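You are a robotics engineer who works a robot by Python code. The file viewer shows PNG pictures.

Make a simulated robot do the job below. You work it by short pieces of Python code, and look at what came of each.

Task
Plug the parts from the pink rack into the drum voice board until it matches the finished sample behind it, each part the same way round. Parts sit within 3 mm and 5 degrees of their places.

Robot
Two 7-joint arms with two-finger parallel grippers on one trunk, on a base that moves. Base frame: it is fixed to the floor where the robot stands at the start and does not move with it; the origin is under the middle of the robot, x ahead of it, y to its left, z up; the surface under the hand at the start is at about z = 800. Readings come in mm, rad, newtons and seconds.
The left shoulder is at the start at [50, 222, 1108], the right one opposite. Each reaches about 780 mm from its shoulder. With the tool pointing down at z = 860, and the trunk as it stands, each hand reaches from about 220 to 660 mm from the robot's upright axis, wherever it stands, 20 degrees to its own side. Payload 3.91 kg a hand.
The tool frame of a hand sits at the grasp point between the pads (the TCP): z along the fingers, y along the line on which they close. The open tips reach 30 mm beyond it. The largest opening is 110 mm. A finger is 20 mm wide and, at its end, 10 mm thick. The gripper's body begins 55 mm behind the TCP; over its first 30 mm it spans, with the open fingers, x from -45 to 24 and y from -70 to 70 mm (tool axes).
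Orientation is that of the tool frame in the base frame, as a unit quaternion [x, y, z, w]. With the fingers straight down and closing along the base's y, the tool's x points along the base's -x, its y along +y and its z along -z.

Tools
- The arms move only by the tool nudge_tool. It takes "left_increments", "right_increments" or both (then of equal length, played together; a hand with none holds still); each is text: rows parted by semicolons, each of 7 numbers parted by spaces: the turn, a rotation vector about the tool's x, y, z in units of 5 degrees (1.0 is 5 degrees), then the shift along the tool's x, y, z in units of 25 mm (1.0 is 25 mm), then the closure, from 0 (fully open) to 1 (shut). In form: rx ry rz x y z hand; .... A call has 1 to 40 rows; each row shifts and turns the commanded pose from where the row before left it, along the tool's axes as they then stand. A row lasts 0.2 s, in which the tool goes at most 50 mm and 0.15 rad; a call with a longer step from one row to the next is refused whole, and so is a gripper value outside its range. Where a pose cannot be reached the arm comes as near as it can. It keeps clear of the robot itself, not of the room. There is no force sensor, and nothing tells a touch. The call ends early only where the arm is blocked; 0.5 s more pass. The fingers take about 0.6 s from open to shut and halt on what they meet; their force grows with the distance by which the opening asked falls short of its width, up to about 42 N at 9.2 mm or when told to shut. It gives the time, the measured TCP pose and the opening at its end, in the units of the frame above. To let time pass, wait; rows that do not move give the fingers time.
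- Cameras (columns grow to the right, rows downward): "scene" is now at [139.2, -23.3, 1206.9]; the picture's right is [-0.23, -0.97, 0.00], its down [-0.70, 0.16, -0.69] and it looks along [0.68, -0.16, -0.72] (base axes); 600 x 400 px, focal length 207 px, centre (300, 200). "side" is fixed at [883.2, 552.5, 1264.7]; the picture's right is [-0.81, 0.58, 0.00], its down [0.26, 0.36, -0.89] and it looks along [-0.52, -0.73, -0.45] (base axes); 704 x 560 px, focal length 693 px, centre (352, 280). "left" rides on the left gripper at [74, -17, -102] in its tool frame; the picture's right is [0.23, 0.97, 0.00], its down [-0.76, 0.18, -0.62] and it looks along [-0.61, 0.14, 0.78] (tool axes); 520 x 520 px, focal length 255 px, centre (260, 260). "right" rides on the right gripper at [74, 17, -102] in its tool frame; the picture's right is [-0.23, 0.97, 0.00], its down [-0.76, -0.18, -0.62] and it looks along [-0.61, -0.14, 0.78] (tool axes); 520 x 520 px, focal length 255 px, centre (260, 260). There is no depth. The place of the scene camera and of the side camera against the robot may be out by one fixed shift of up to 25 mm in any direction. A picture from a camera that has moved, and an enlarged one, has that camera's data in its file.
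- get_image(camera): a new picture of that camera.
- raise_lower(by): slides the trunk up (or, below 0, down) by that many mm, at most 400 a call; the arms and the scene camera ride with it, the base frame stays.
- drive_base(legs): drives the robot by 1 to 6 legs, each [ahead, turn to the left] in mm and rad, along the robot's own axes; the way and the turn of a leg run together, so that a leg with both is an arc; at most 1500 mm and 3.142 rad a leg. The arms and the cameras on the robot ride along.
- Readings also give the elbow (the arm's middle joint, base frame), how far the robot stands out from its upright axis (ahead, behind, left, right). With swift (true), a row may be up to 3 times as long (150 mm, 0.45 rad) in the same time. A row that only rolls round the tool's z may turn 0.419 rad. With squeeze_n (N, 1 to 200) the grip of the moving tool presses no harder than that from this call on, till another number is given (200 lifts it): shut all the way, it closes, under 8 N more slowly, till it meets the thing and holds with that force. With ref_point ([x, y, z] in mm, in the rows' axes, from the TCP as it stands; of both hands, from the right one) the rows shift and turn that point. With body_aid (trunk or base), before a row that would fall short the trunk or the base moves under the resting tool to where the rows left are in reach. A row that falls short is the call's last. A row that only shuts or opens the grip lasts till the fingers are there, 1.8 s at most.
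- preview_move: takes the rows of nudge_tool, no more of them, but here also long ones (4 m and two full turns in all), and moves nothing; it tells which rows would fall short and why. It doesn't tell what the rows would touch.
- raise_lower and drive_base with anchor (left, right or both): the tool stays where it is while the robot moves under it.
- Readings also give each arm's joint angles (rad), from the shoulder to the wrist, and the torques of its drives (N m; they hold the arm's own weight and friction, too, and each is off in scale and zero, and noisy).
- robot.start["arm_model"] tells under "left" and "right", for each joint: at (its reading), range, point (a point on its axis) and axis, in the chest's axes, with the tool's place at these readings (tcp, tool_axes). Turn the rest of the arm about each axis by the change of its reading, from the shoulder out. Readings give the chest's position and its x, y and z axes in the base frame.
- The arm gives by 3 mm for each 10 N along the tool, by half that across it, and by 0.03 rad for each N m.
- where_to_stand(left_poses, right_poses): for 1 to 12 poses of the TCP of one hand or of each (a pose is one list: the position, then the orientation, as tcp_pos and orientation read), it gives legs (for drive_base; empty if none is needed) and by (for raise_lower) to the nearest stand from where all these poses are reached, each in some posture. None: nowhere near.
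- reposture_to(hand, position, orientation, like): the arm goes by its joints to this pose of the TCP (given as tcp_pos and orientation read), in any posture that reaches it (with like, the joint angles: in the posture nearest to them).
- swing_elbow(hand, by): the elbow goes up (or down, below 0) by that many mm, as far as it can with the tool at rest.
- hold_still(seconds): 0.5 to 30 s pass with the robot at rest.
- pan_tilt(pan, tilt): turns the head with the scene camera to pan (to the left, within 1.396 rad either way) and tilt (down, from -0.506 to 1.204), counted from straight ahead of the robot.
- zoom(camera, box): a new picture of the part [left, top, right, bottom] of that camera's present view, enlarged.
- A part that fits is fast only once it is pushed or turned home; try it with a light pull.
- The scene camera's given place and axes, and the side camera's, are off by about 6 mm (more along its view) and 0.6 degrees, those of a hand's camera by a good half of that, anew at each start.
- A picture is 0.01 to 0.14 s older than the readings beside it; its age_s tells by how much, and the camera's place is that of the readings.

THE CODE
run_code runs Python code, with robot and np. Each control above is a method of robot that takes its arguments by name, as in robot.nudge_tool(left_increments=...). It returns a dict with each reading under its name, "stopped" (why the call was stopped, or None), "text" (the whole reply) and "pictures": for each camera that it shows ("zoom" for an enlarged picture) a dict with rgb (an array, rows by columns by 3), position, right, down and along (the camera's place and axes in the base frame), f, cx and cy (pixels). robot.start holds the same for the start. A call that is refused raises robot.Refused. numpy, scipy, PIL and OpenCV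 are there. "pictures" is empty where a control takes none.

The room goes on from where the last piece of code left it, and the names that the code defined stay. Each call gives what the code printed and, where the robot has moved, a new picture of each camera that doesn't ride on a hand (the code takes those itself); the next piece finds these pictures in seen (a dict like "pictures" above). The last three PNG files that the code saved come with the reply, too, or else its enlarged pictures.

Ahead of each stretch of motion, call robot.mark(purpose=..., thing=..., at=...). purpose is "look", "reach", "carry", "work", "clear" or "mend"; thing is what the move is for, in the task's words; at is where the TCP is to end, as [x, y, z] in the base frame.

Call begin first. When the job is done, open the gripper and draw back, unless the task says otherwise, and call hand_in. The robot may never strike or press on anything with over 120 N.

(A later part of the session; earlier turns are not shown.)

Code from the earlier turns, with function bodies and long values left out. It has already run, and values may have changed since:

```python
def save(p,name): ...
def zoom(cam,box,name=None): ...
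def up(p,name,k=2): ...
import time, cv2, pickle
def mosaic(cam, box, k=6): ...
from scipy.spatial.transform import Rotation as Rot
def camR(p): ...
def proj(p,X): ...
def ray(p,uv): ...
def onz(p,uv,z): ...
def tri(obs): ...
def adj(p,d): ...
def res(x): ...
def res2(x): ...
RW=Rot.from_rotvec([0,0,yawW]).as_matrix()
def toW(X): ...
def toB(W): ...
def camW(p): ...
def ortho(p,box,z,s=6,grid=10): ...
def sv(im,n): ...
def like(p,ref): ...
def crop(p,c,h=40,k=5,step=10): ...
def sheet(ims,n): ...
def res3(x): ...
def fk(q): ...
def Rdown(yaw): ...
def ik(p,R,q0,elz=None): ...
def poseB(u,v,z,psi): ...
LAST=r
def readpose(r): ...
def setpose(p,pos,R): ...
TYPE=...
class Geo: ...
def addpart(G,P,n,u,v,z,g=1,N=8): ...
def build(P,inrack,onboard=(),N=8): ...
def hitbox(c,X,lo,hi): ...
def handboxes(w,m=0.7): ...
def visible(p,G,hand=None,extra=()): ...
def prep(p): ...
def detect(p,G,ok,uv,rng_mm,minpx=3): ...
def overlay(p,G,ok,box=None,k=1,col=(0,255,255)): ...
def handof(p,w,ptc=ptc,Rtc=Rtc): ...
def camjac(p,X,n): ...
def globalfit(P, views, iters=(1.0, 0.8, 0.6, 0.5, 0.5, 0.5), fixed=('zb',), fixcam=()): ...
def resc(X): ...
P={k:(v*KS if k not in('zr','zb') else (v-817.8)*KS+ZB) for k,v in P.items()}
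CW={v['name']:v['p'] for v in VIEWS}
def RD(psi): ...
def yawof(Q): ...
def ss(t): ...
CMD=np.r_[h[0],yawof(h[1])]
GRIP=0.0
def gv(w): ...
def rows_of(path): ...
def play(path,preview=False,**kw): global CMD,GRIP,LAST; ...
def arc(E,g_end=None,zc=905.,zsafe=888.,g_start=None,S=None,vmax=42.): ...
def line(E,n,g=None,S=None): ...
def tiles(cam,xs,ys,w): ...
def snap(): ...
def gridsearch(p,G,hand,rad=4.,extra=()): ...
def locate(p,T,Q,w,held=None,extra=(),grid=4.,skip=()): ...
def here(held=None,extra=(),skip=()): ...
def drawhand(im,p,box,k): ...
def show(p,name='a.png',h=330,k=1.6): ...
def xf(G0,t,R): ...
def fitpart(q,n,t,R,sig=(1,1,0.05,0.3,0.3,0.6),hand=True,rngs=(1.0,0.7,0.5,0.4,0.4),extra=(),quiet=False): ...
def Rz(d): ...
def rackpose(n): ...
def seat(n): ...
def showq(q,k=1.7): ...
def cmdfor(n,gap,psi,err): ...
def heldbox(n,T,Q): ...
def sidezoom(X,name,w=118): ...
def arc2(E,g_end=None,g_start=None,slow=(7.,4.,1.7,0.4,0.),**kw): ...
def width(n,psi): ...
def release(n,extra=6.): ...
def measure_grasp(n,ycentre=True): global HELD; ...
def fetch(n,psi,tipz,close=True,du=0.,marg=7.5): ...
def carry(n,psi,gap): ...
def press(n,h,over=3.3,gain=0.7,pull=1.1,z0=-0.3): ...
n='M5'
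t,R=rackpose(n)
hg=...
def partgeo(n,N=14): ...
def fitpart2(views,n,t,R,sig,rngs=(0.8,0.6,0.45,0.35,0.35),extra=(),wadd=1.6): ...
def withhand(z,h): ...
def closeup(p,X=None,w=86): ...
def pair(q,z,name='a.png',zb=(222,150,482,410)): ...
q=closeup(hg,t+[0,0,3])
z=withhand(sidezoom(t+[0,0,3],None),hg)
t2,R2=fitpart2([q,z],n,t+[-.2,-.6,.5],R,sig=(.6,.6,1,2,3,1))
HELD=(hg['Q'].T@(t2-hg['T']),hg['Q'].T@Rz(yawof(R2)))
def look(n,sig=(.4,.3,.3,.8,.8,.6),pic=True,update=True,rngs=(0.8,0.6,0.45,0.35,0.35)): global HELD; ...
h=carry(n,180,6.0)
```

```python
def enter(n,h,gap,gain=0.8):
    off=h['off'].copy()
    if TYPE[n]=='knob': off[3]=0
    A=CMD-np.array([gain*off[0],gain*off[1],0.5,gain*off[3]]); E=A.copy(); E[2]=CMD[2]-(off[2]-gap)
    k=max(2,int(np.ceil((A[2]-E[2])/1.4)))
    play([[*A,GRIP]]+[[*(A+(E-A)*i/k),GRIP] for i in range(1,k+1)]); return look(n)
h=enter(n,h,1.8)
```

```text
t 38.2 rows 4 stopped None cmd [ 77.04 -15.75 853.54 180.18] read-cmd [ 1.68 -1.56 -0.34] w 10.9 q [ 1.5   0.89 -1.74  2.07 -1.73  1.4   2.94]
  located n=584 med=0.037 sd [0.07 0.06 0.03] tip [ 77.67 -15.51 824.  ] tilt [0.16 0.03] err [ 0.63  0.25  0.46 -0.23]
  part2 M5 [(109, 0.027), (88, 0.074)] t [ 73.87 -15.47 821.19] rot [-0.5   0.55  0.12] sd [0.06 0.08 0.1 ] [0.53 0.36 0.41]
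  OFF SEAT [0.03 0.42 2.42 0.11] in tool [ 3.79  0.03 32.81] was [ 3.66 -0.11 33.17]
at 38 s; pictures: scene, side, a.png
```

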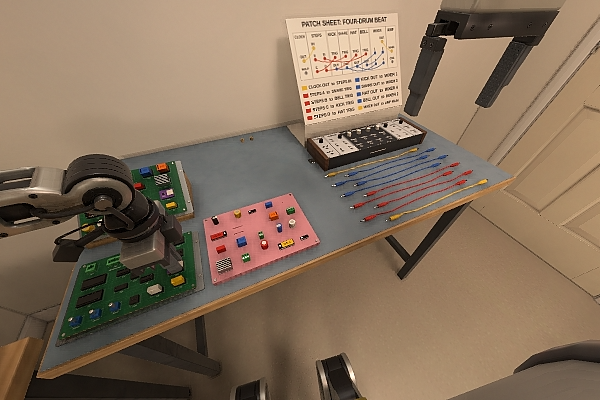

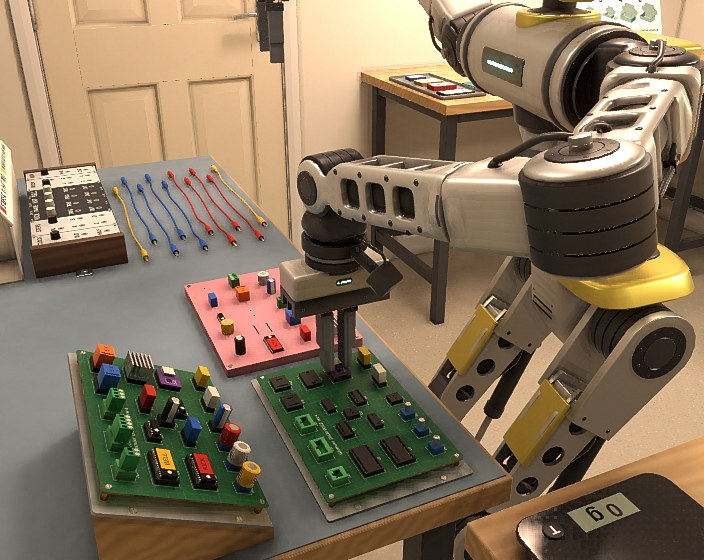

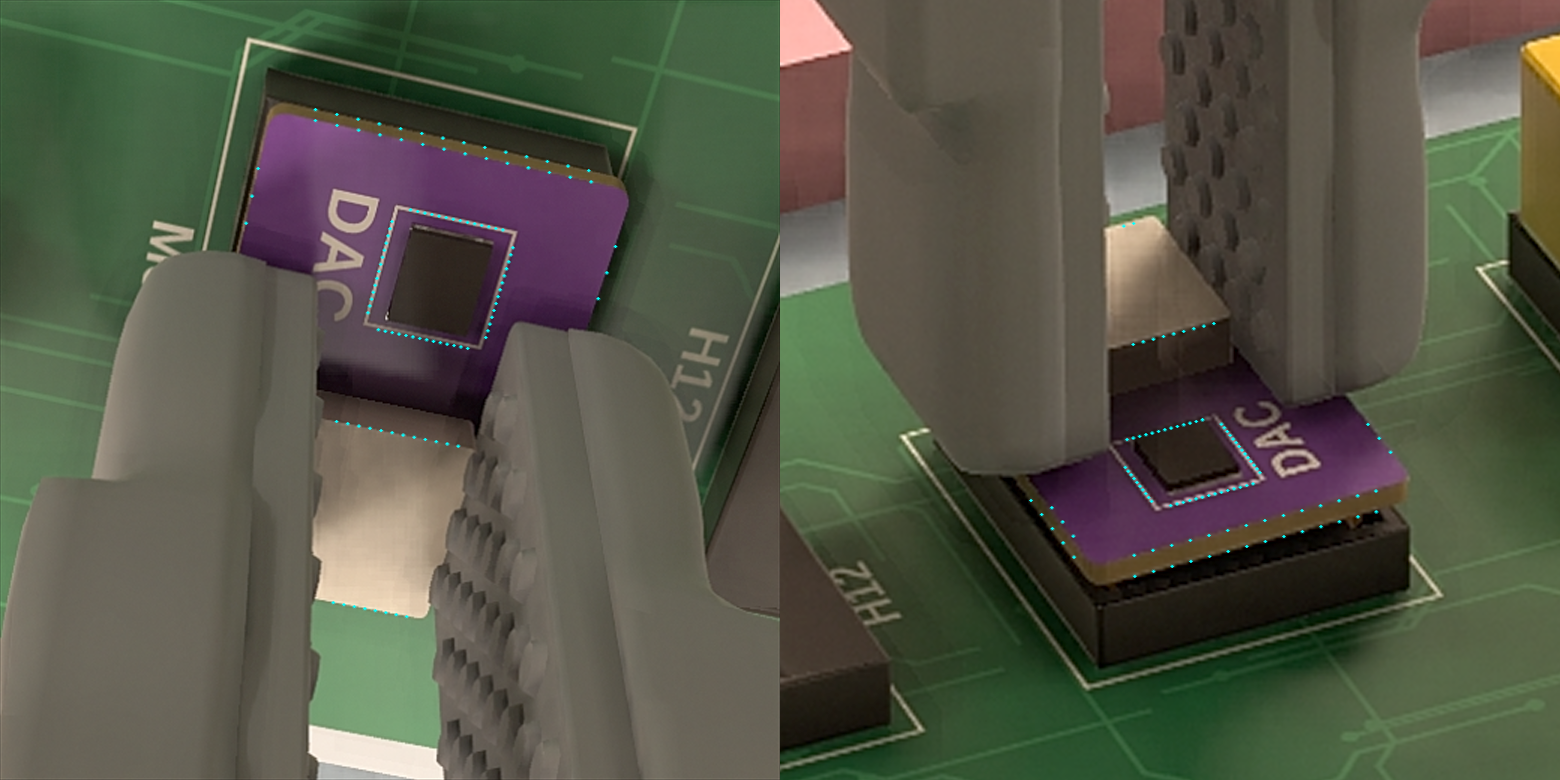

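```python
h=press(n,h,over=3.8,pull=1.0,z0=0.2)
```

```text
t 40.4 rows 9 stopped None cmd [ 77.02 -16.05 852.32 180.1 ] read-cmd [ 0.72 -0.04 -1.22] w 10.9 q [ 1.49  0.89 -1.74  2.07 -1.74  1.39  2.94]
  located n=577 med=0.037 sd [0.07 0.06 0.03] tip [ 77.51 -15.85 821.87] tilt [ 0.32 -0.03] err [ 0.49  0.19 -0.45 -0.14]
  part2 M5 [(109, 0.033), (88, 0.03)] t [ 73.8  -15.81 818.92] rot [-0.51  0.32  0.05] sd [0.06 0.08 0.09] [0.51 0.33 0.41]
  OFF SEAT [-0.04  0.08  0.15  0.05] in tool [ 3.72  0.03 32.95] was [ 3.79  0.03 32.81]
at 40 s; pictures: scene, side, a.png
```

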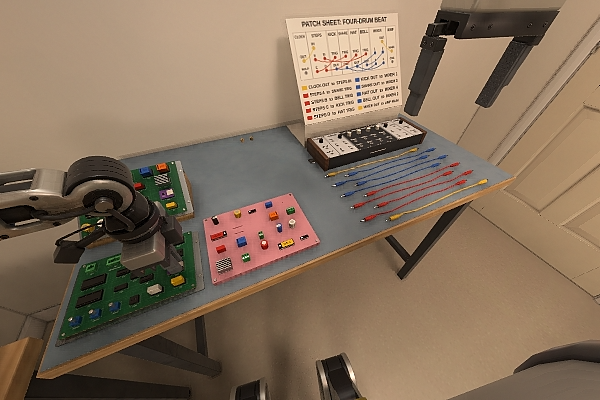

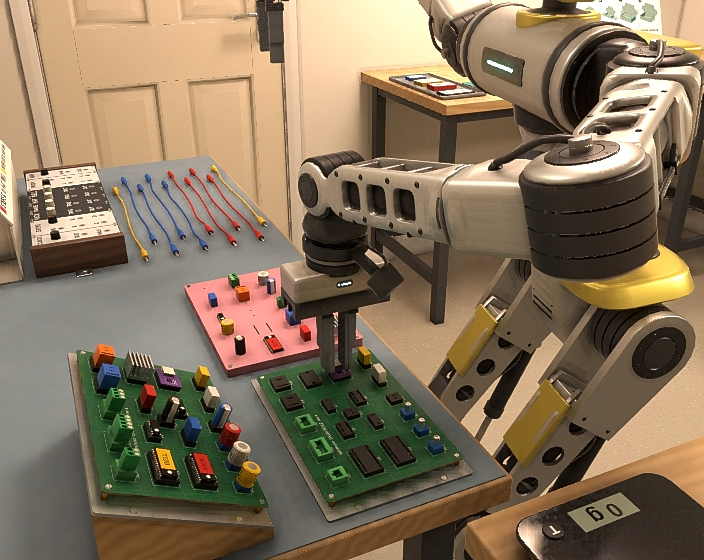

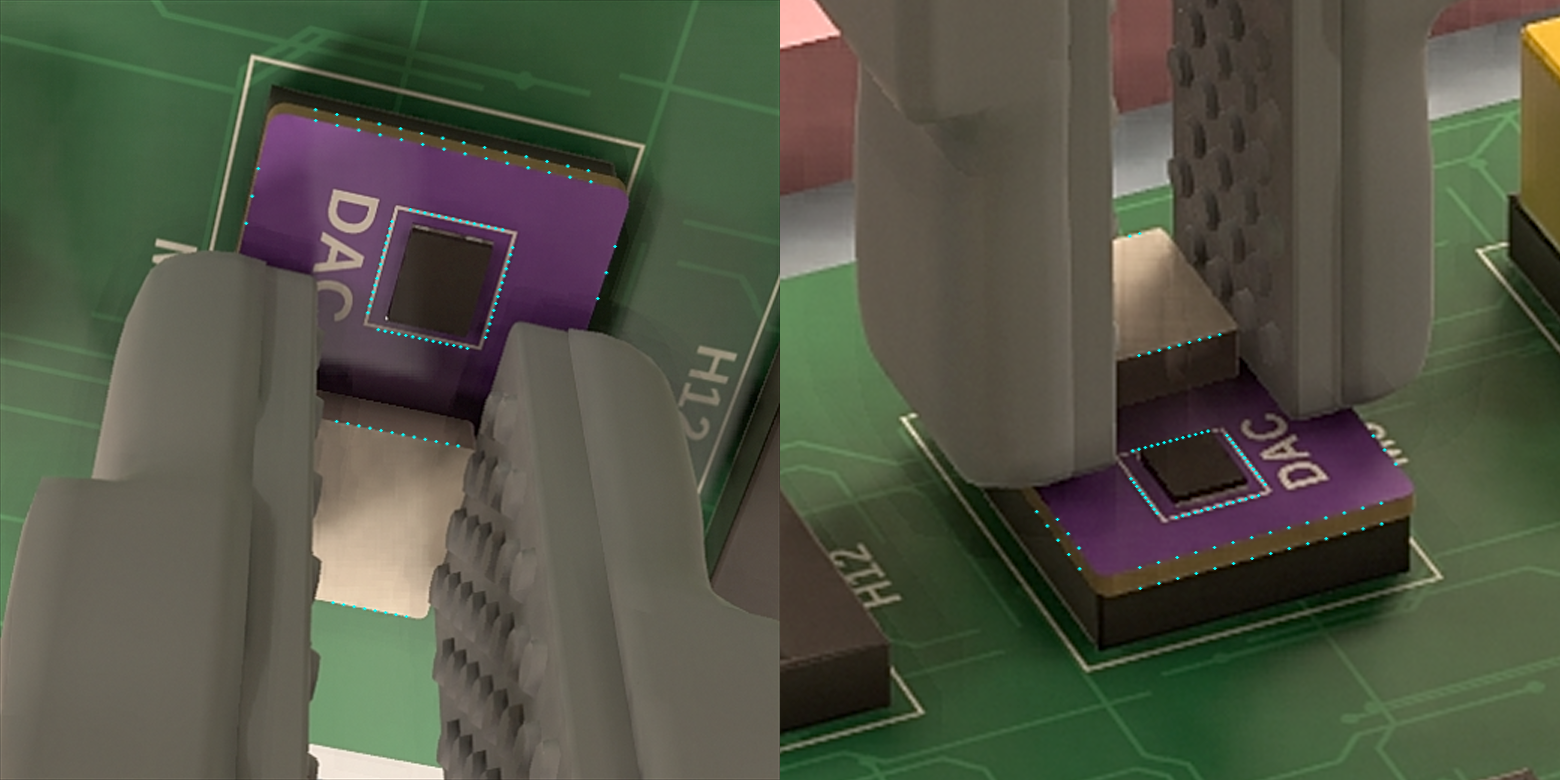

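```python
release('M5')
n='U2'; ERR0=np.array([0.3,0,0,0])
fetch(n,90,3.0,close=False,marg=7)
h=here(); t,R=rackpose(n); q=closeup(h,t+[0,0,3]); z=withhand(sidezoom(t+[0,0,3],None),h)
t2,R2=fitpart2([q,z],n,t,R,sig=(.6,.6,.3,1,1,1)); print(t2-t); pair(q,z)
sv(ortho(q,(t[0]-22,t[1]-13,t[0]+22,t[1]+13),P['zr']+2.5,s=25,grid=2),'b.png'); print(t)
```

```text
t 41.0 rows 1 stopped None cmd [ 77.02 -16.05 852.32 180.1 ] read-cmd [ 0.27 -1.78 -0.32] w 17.8 q [ 1.49  0.89 -1.74  2.07 -1.73  1.39  2.94]
t 45.6 rows 22 stopped None cmd [165.39  31.11 845.42  90.  ] read-cmd [ 0.93 -1.7  -0.92] w 42.6 q [ 1.5   0.56 -1.72  1.74 -1.66  1.4   1.37]
  located n=738 med=0.047 sd [0.02 0.04 0.01] tip [165.4   30.18 815.25] tilt [-0.11 -0.1 ] err [ 0.01 -0.93 -0.17  0.29]
  part2 U2 [(112, 0.022), (38, 0.02)] t [165.69  31.16 812.45] rot [ 0.15  0.14 -0.09] sd [0.07 0.11 0.16] [0.68 0.62 0.37]
[0.   0.04 0.03]
[165.69  31.11 812.42]
at 46 s; pictures: scene, side, a.png, b.png
```

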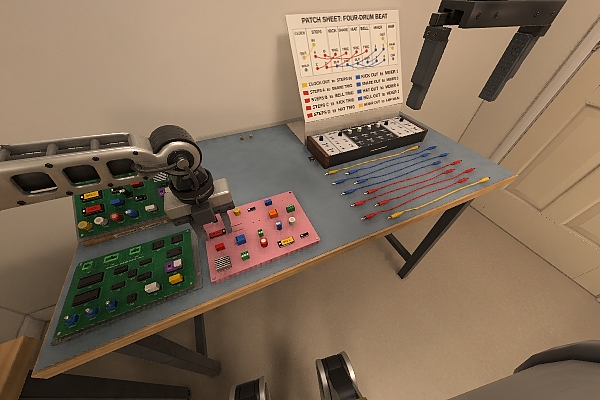

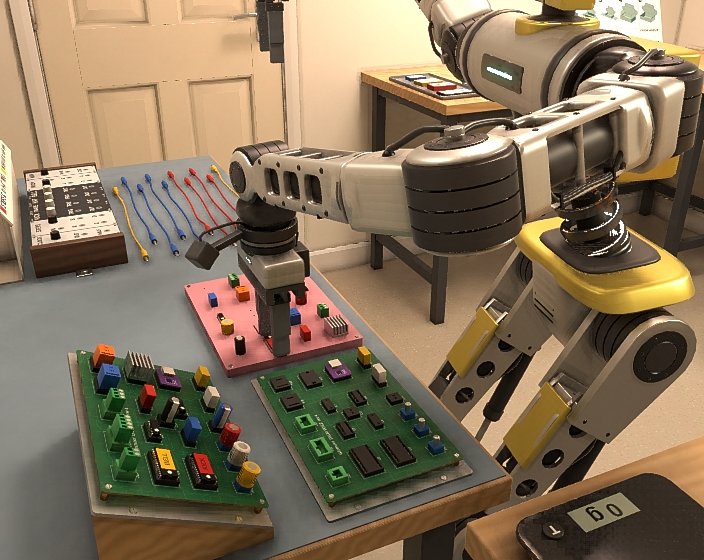

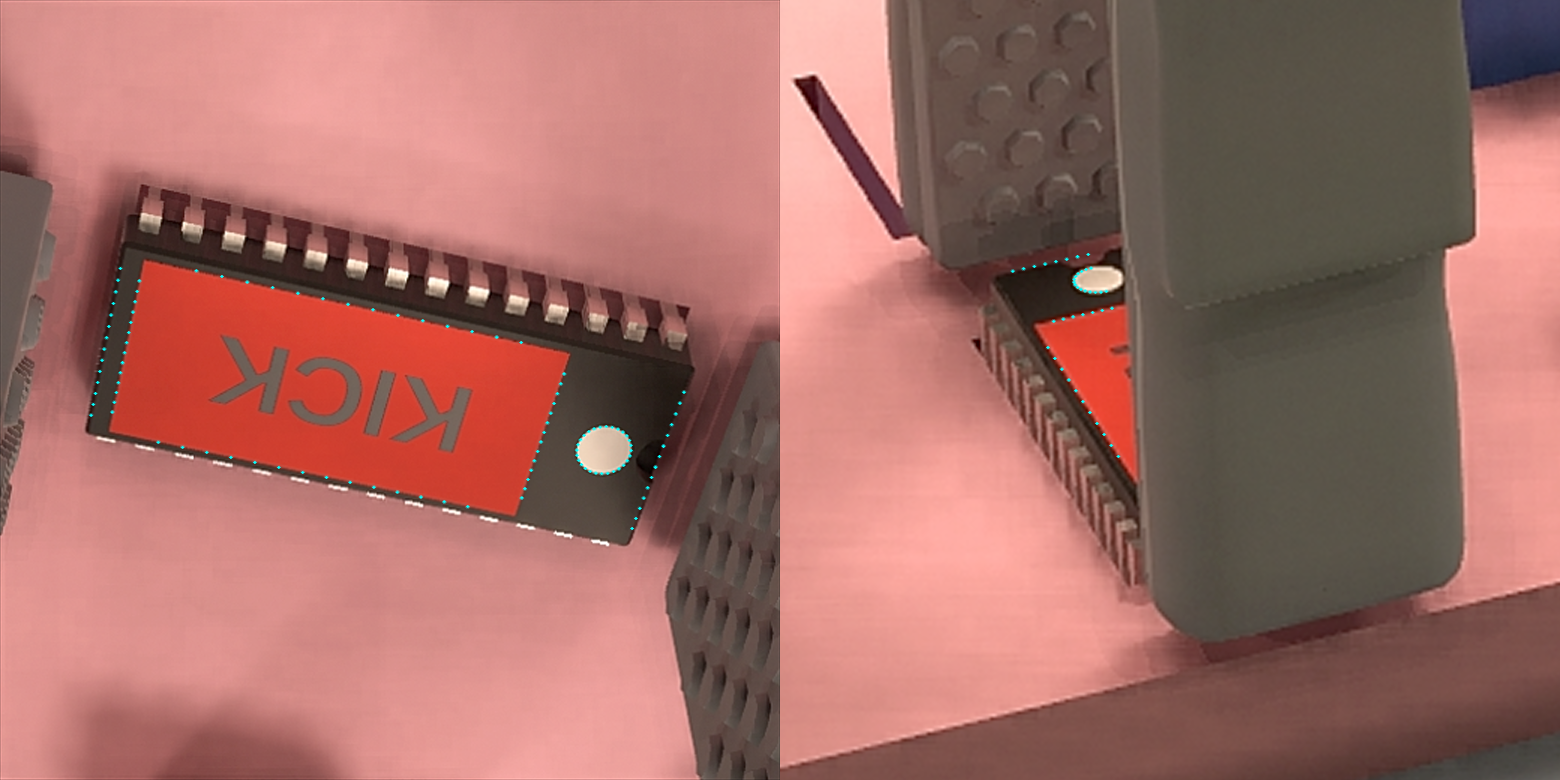

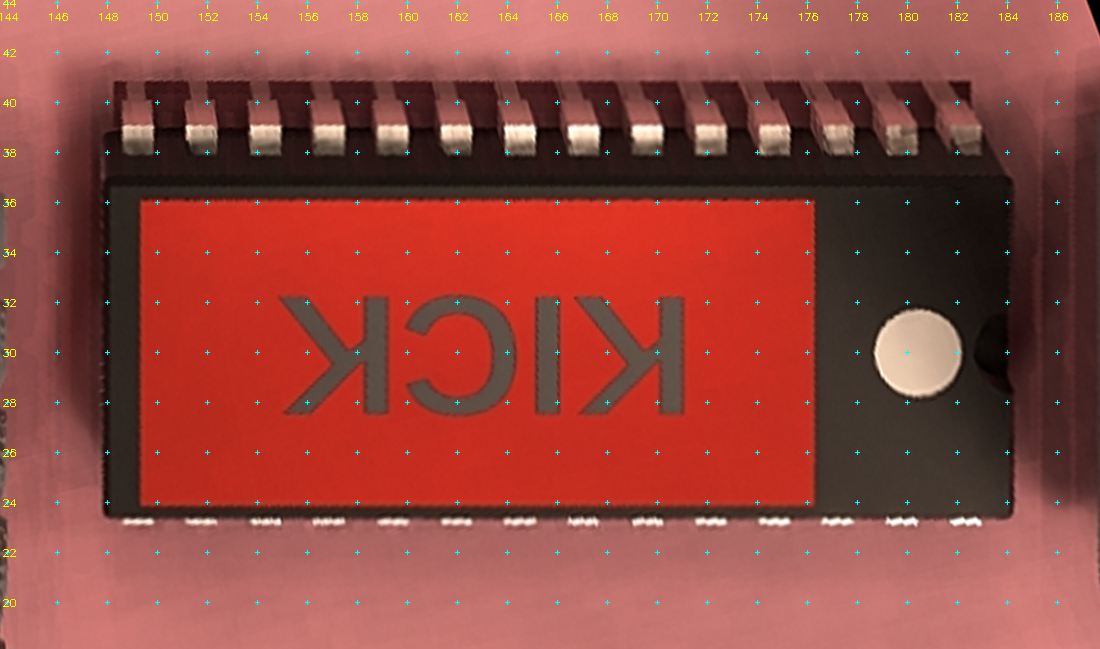

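```python
def measure_grasp(n):
    global HELD
    t,R=rackpose(n); h=here(held=n); q=closeup(h,t+[0,0,3]); z=withhand(sidezoom(t+[0,0,3],None),h)
    y=h['Q'][:,1]; t0=t-y*((t-h['tip'])@y); sg=np.where(np.abs(y[:2])>.7,0.2,0.5)
    t2,R2=fitpart2([q,z],n,t0,R,sig=(*sg,0.15,.8,.8,.6),extra=[b for b in h['G'].boxes if b[6][:2]=='p.']); print('  moved in rack',t2-t)
    HELD=(h['Q'].T@(t2-h['T']),h['Q'].T@R2); print('  in tool',HELD[0]); pair(q,z,'b.png'); h['q']=q
    return h
E=CMD+[0.15,0.6,-2.2,-0.2]
play(line(E,2)+[[*E,GRIP],[*E,1.0]]); hg=measure_grasp(n)
```

```text
t 47.1 rows 4 stopped None cmd [165.54  31.71 843.22  89.8 ] read-cmd [-0.63 -0.45  0.38] w 34.5 q [ 1.5   0.56 -1.72  1.73 -1.66  1.4   1.36]
  located n=662 med=0.049 sd [0.02 0.04 0.01] tip [165.94  31.76 814.07] tilt [-0.13 -0.09] err [ 0.4   0.05  0.85 -0.01]
  part2 U2 [(84, 0.014), (6, 0.009)] t [165.88  31.08 812.42] rot [ 0.09 -0.03  0.04] sd [0.06 0.11 0.13] [0.64 0.59 0.37]
  moved in rack [ 0.19 -0.04  0.01]
  in tool [-0.68 -0.06 31.65]
at 47 s; pictures: scene, side, b.png
```

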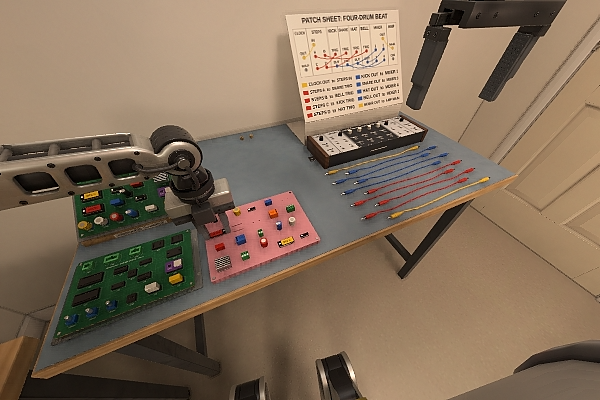

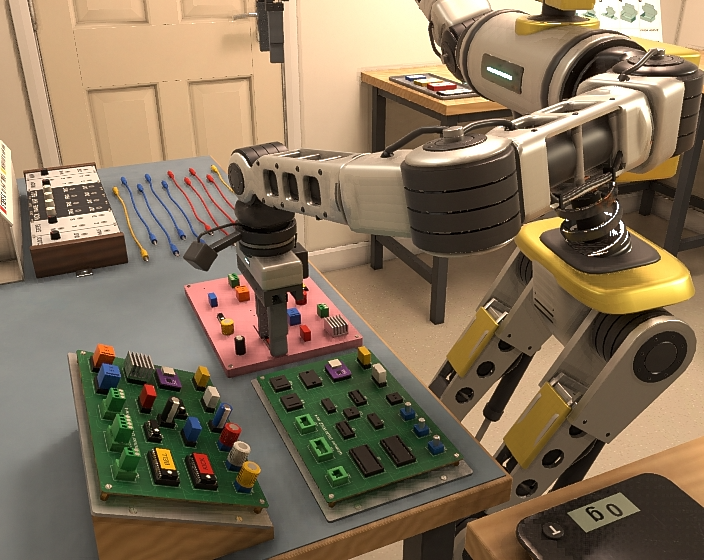

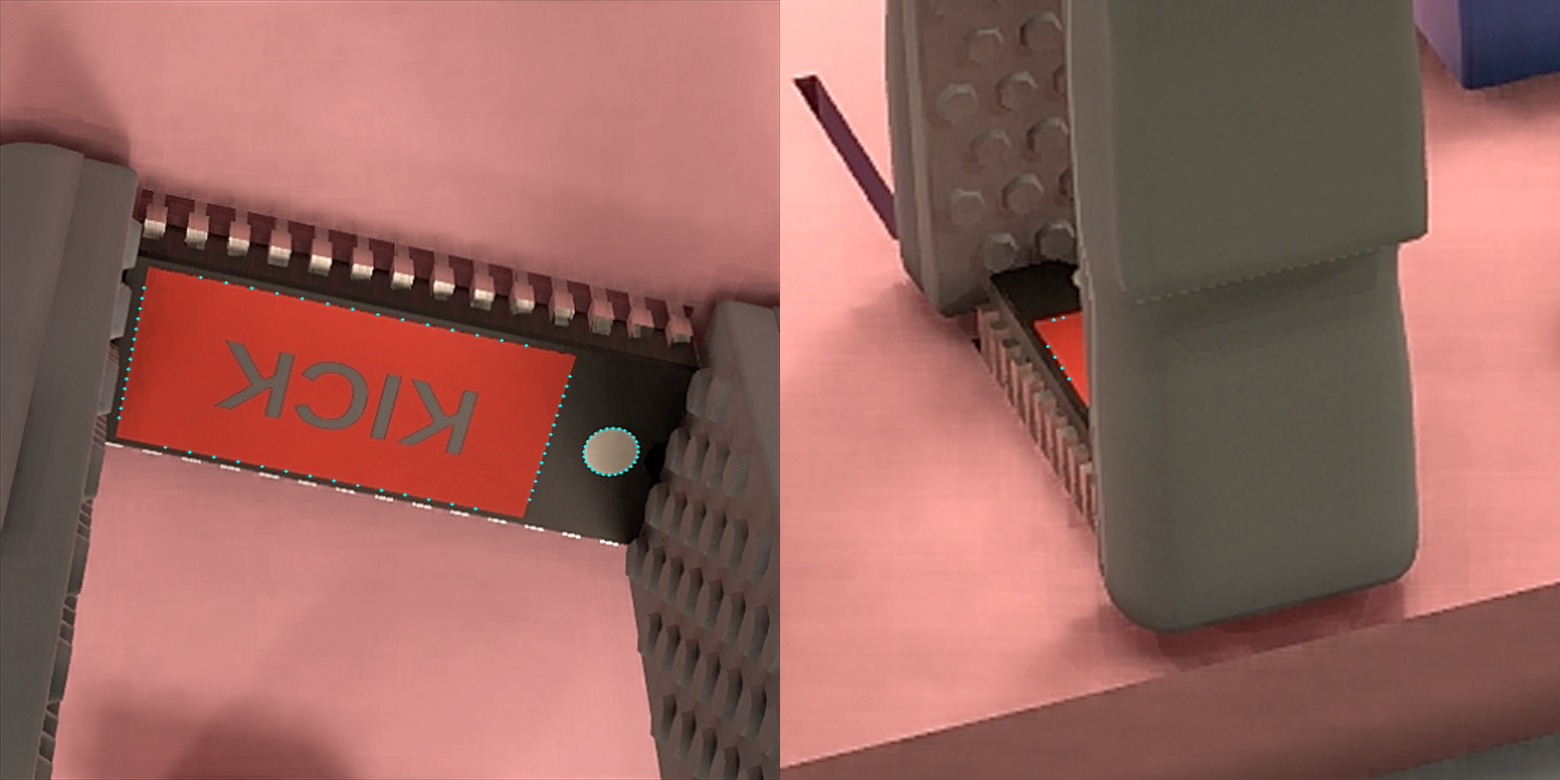

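```python
ERR0=np.array([0.2,0,0,0])
h=carry(n,-90,5.3)
```

```text
t 54.7 rows 37 stopped None cmd [-74.4  -16.61 855.65 -90.25] read-cmd [ 0.51 -2.77  0.85] w 34.5 q [ 1.43  1.38 -1.66  2.11 -1.71  1.4  -2.23]
  located n=720 med=0.034 sd [0.04 0.05 0.03] tip [-73.31 -17.51 826.11] tilt [-0.13  0.07] err [ 1.09 -0.9   0.46  0.35]
  part2 U2 [(84, 0.025), (28, 0.07)] t [-73.16 -16.98 824.73] rot [-0.31 -0.53  0.17] sd [0.05 0.08 0.09] [0.61 0.42 0.3 ]
  OFF SEAT [ 0.98 -1.05  6.03  0.17] in tool [-0.54 -0.16 31.38] was [-0.68 -0.06 31.65]
at 55 s; pictures: scene, side, a.png
```

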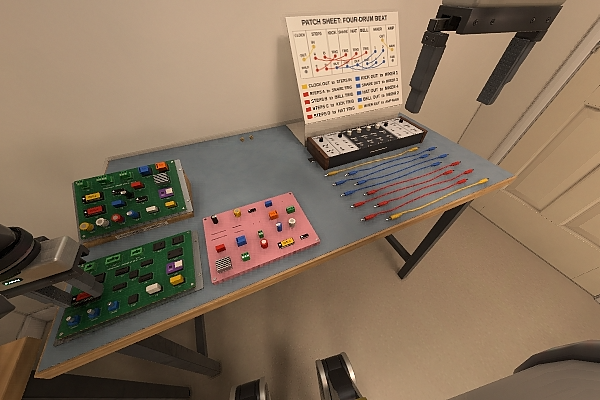

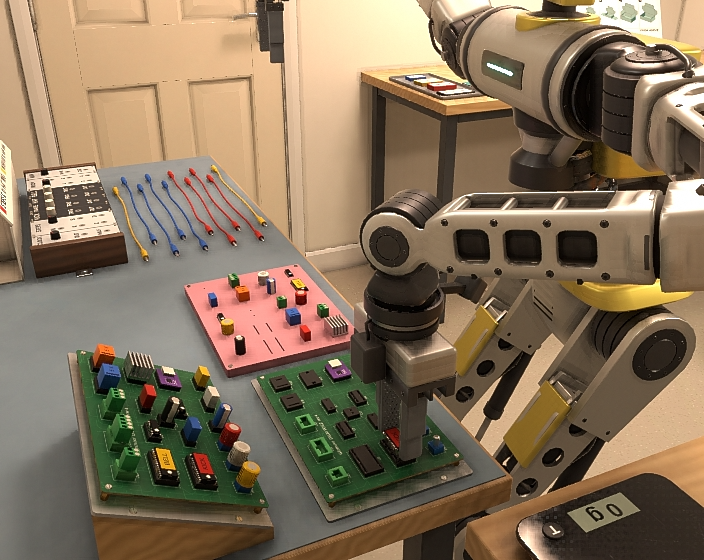

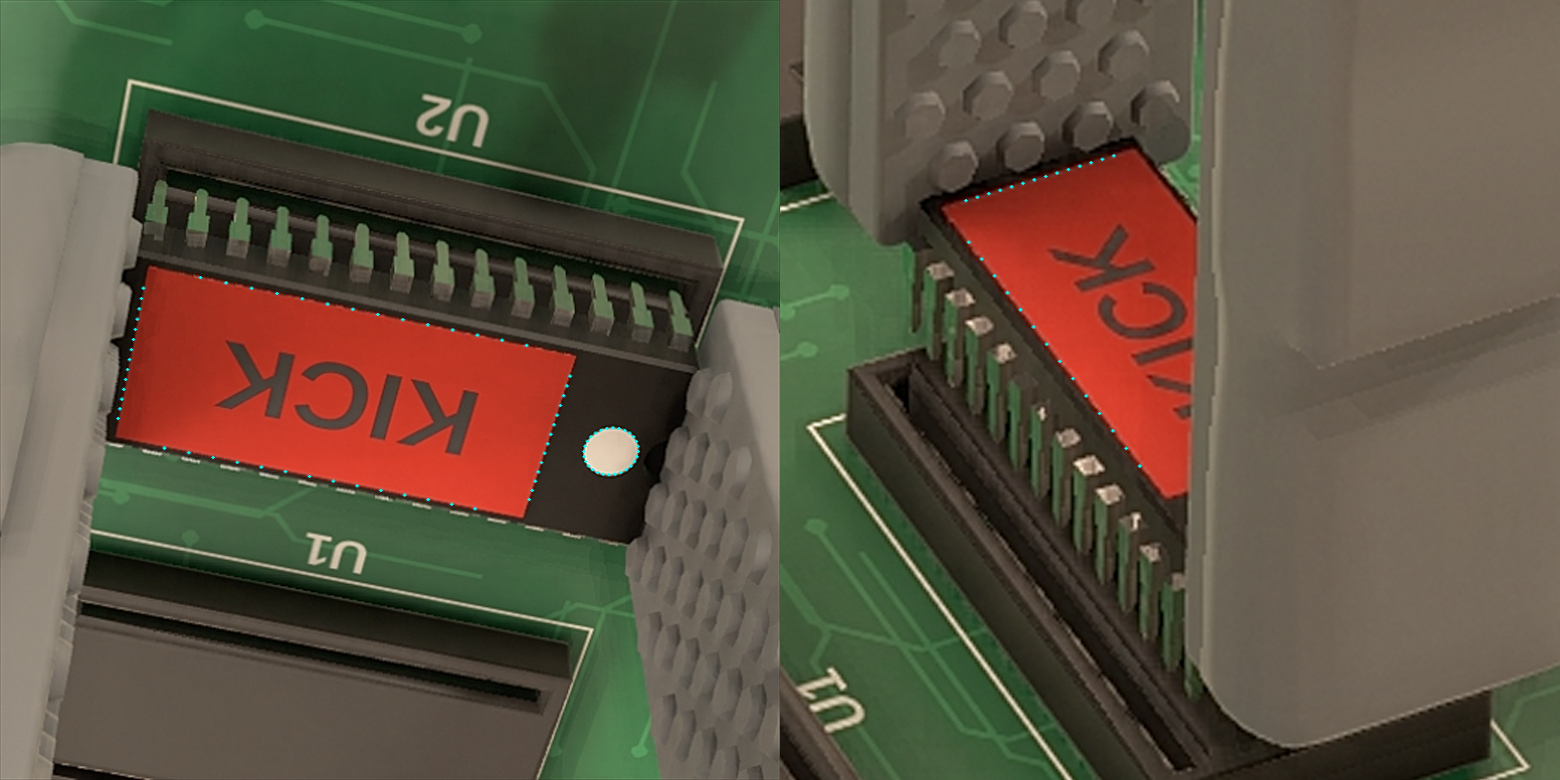

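```python
h=enter(n,h,4.0,gain=0.8)
```

```text
t 55.6 rows 3 stopped None cmd [-75.19 -15.77 853.62 -90.39] read-cmd [ 0.64 -2.42 -0.72] w 34.5 q [ 1.42  1.38 -1.66  2.1  -1.71  1.39 -2.24]
  located n=704 med=0.034 sd [0.04 0.05 0.03] tip [-73.99 -17.02 824.07] tilt [-0.1   0.04] err [ 1.19 -1.25  0.45 -0.02]
  part2 U2 [(84, 0.013), (28, 0.018)] t [-73.89 -16.39 822.49] rot [-0.37 -0.41 -0.35] sd [0.05 0.08 0.08] [0.6 0.4 0.3]
  OFF SEAT [ 0.25 -0.46  3.79 -0.35] in tool [-0.63 -0.1  31.58] was [-0.54 -0.16 31.38]
at 56 s; pictures: scene, side, a.png
```

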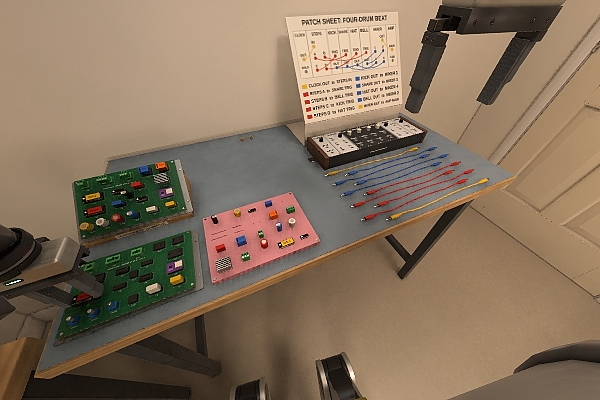

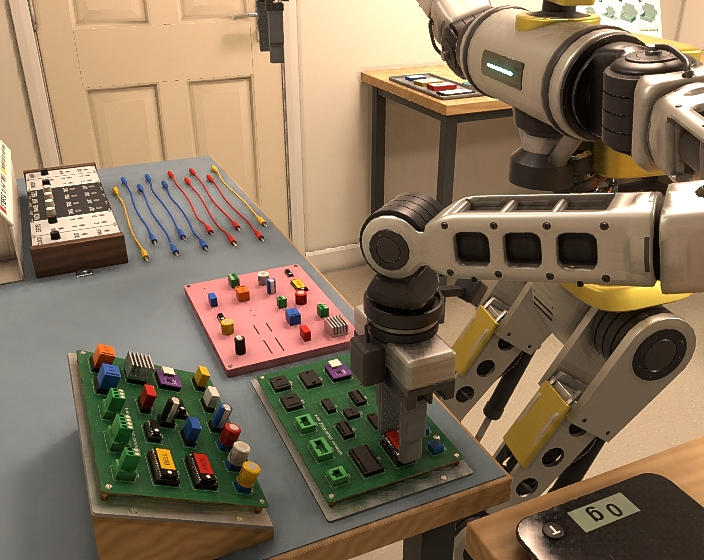

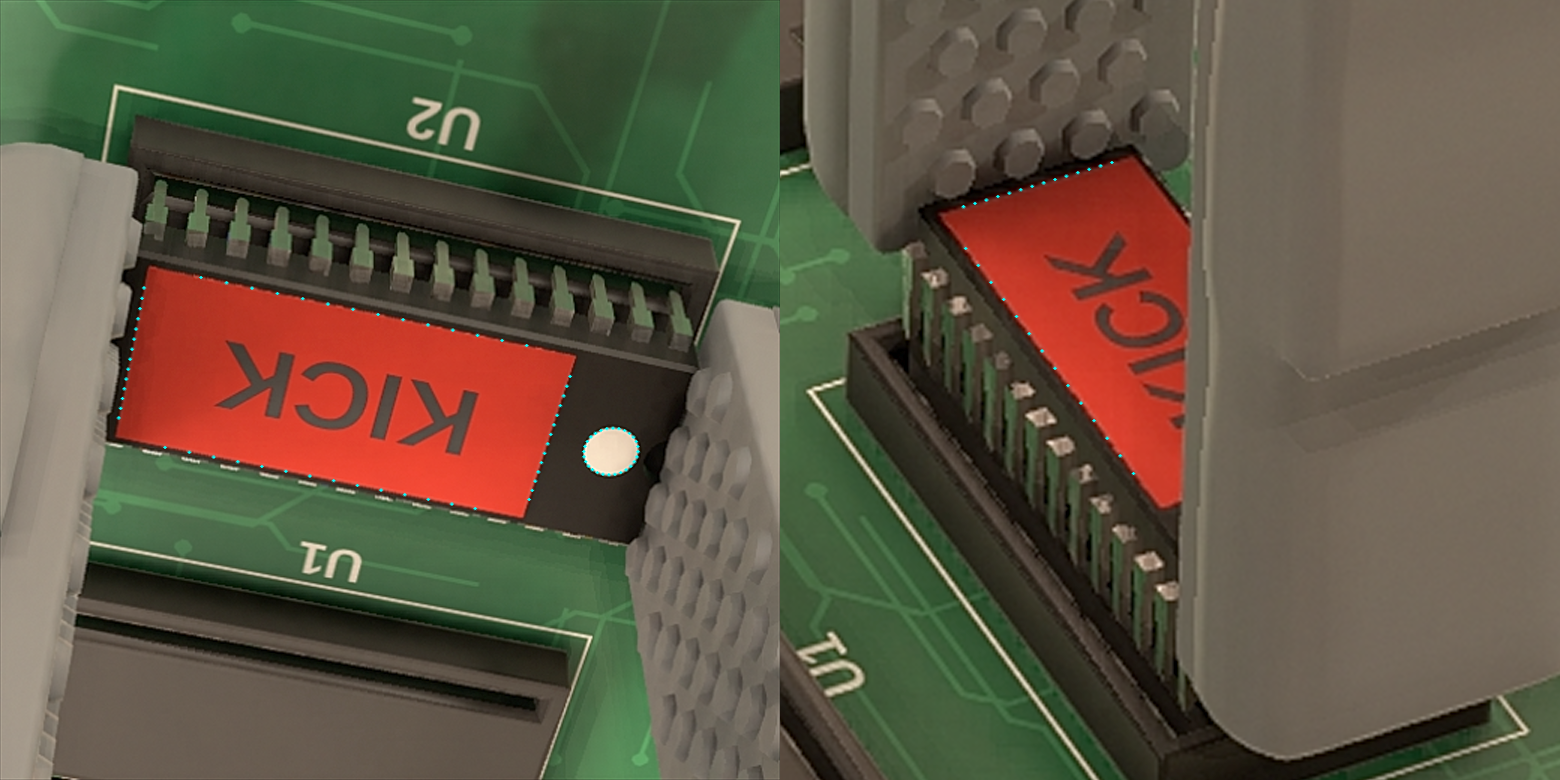

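```python
h=press(n,h,over=4.0,gain=0.9,pull=1.1,z0=0.25)
```

```text
t 57.9 rows 10 stopped None cmd [-75.41 -15.36 851.18 -90.08] read-cmd [ 1.12 -2.57 -2.38] w 34.5 q [ 1.41  1.38 -1.66  2.1  -1.72  1.38 -2.23]
  located n=679 med=0.035 sd [0.04 0.05 0.03] tip [-74.18 -16.54 820.5 ] tilt [0.08 0.13] err [ 1.23 -1.18 -0.69  0.16]
  part2 U2 [(84, 0.011), (28, 0.019)] t [-74.08 -15.89 818.88] rot [-0.17 -0.29  0.15] sd [0.05 0.08 0.08] [0.6 0.4 0.3]
  OFF SEAT [0.05 0.04 0.18 0.15] in tool [-0.65 -0.1  31.62] was [-0.63 -0.1  31.58]
at 58 s; pictures: scene, side, a.png
```

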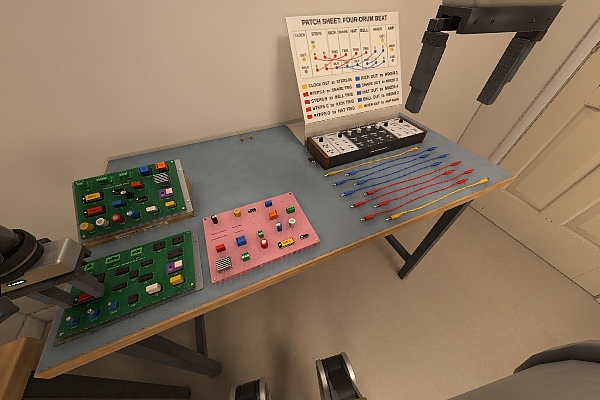

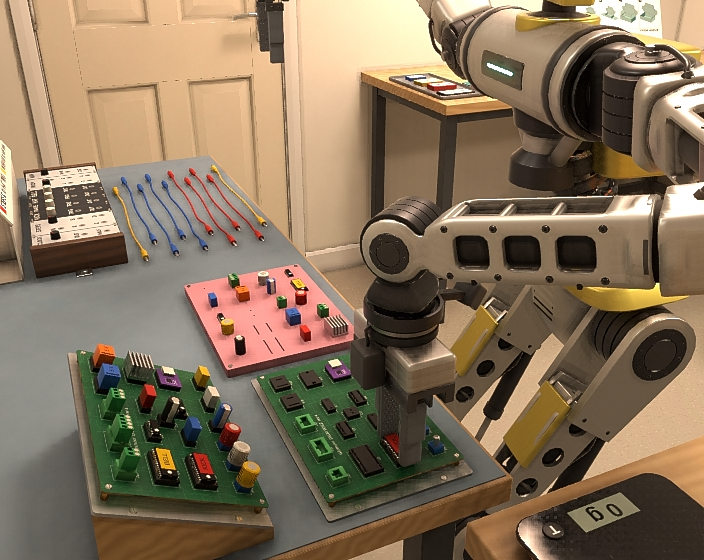

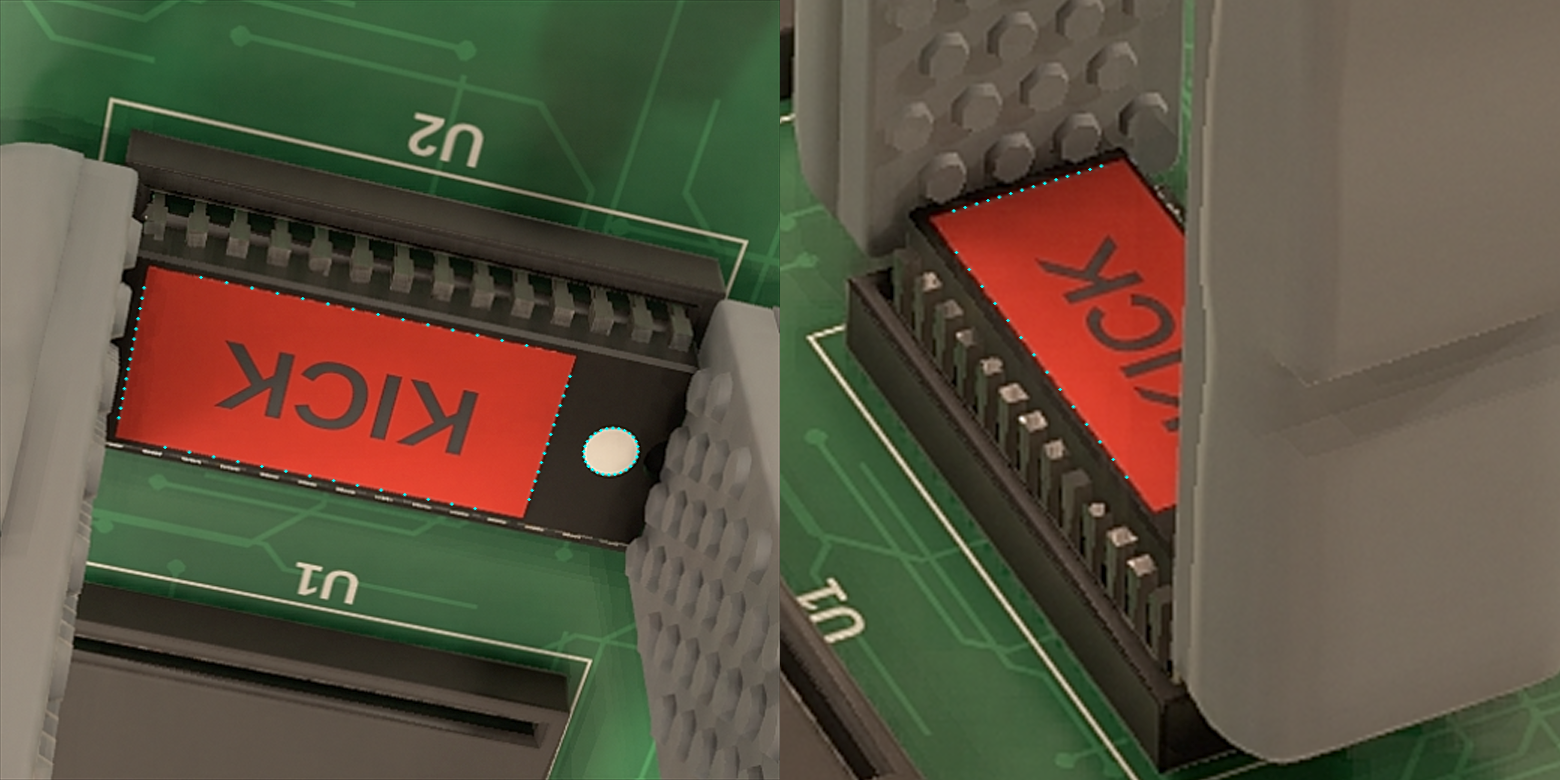

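```python
release('U2')
n='U1'; ERR0=np.array([0.5,-0.5,0,0])
hg=fetch(n,-90,1.2,marg=7)
```

```text
t 58.5 rows 1 stopped None cmd [-75.41 -15.36 851.18 -90.08] read-cmd [ 1.11 -2.06 -0.98] w 41.8 q [ 1.41  1.38 -1.66  2.1  -1.72  1.38 -2.23]
t 63.9 rows 23 stopped None cmd [300.35 -52.37 843.62 -90.  ] read-cmd [ 0.64 -2.05 -1.42] w 34.7 q [ 1.47  0.14 -1.71  1.65 -1.69  1.43 -1.44]
  located n=346 med=0.066 sd [0.08 0.09 0.03] tip [300.77 -52.99 813.26] tilt [-0.22  0.07] err [ 0.42 -0.62 -0.35  0.01]
  part2 U1 [(84, 0.01), (21, 0.024)] t [300.81 -52.86 812.48] rot [ 0.02 -0.   -0.04] sd [0.05 0.09 0.08] [0.62 0.4  0.3 ]
  moved in rack [-0.04  0.01  0.07]
  in tool [-0.14 -0.04 30.78]
at 64 s; pictures: scene, side, b.png
```

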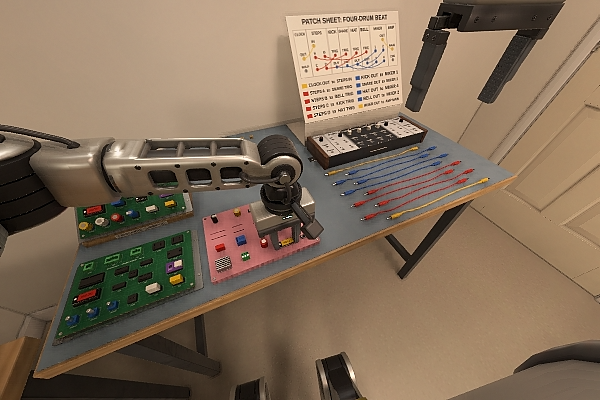

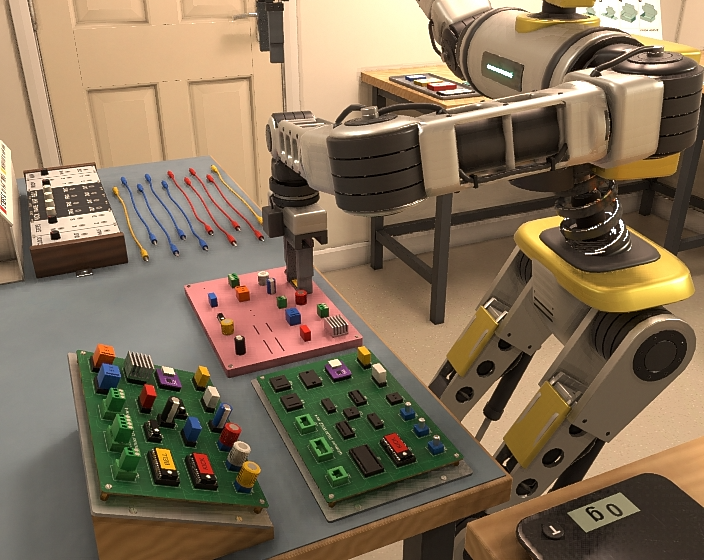

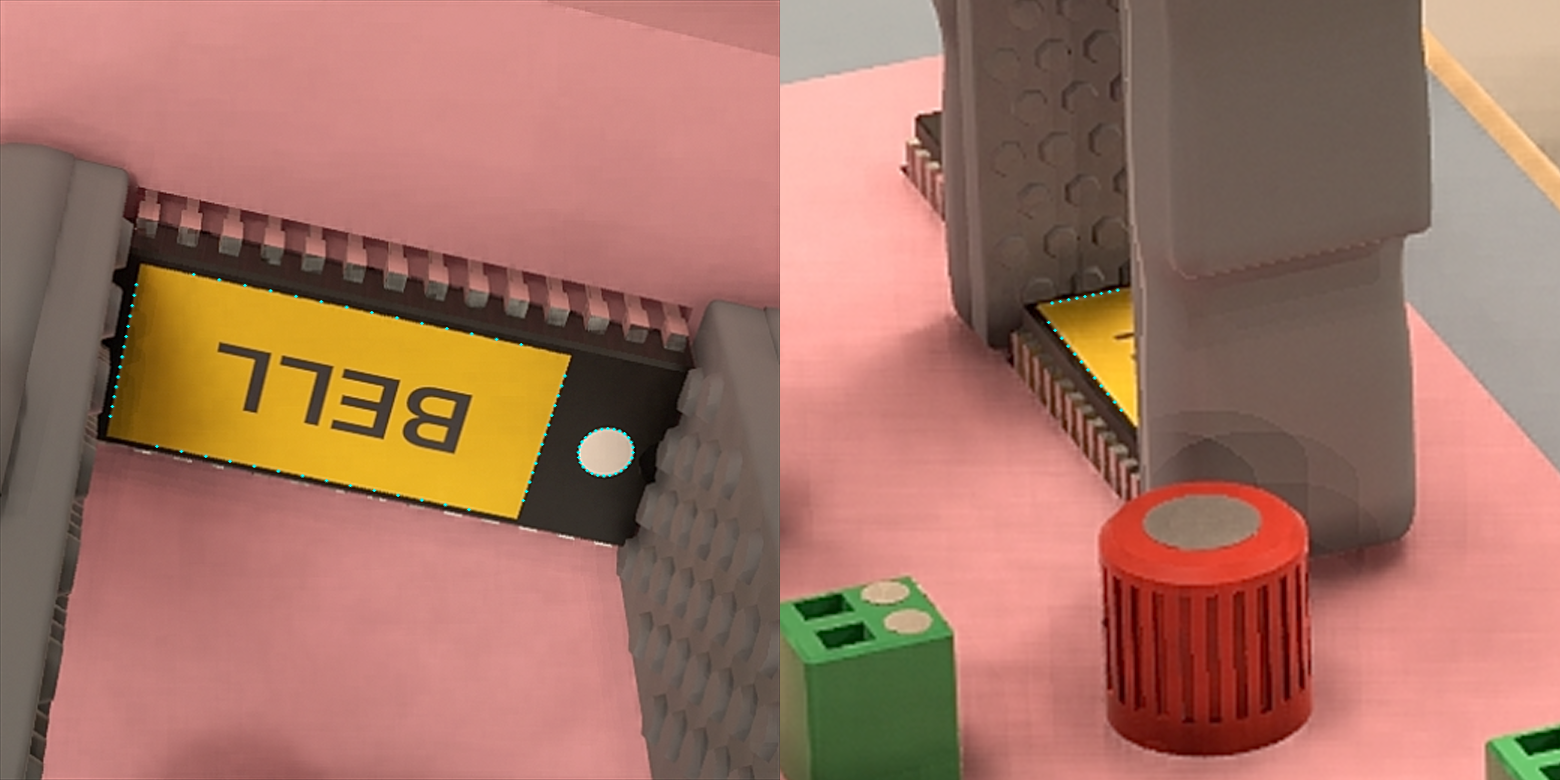

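```python
ERR0=np.array([1.1,-1.0,0.4,0])
h=carry(n,-90,5.0)
```

```text
t 68.9 rows 23 stopped None cmd [-75.29  18.94 854.08 -89.95] read-cmd [-0.26 -2.59 -0.78] w 34.7 q [ 1.44  1.3  -1.66  1.96 -1.69  1.39 -2.29]
  located n=751 med=0.042 sd [0.04 0.06 0.03] tip [-74.9   18.15 823.84] tilt [0.07 0.13] err [ 0.38 -0.79 -0.24 -0.01]
  part2 U1 [(84, 0.012), (27, 0.046)] t [-74.82  18.27 823.14] rot [ 0.18 -0.23 -0.06] sd [0.05 0.08 0.09] [0.61 0.41 0.3 ]
  OFF SEAT [-0.68  0.19  4.44 -0.06] in tool [-0.12 -0.09 30.7 ] was [-0.14 -0.04 30.78]
at 69 s; pictures: scene, side, a.png
```

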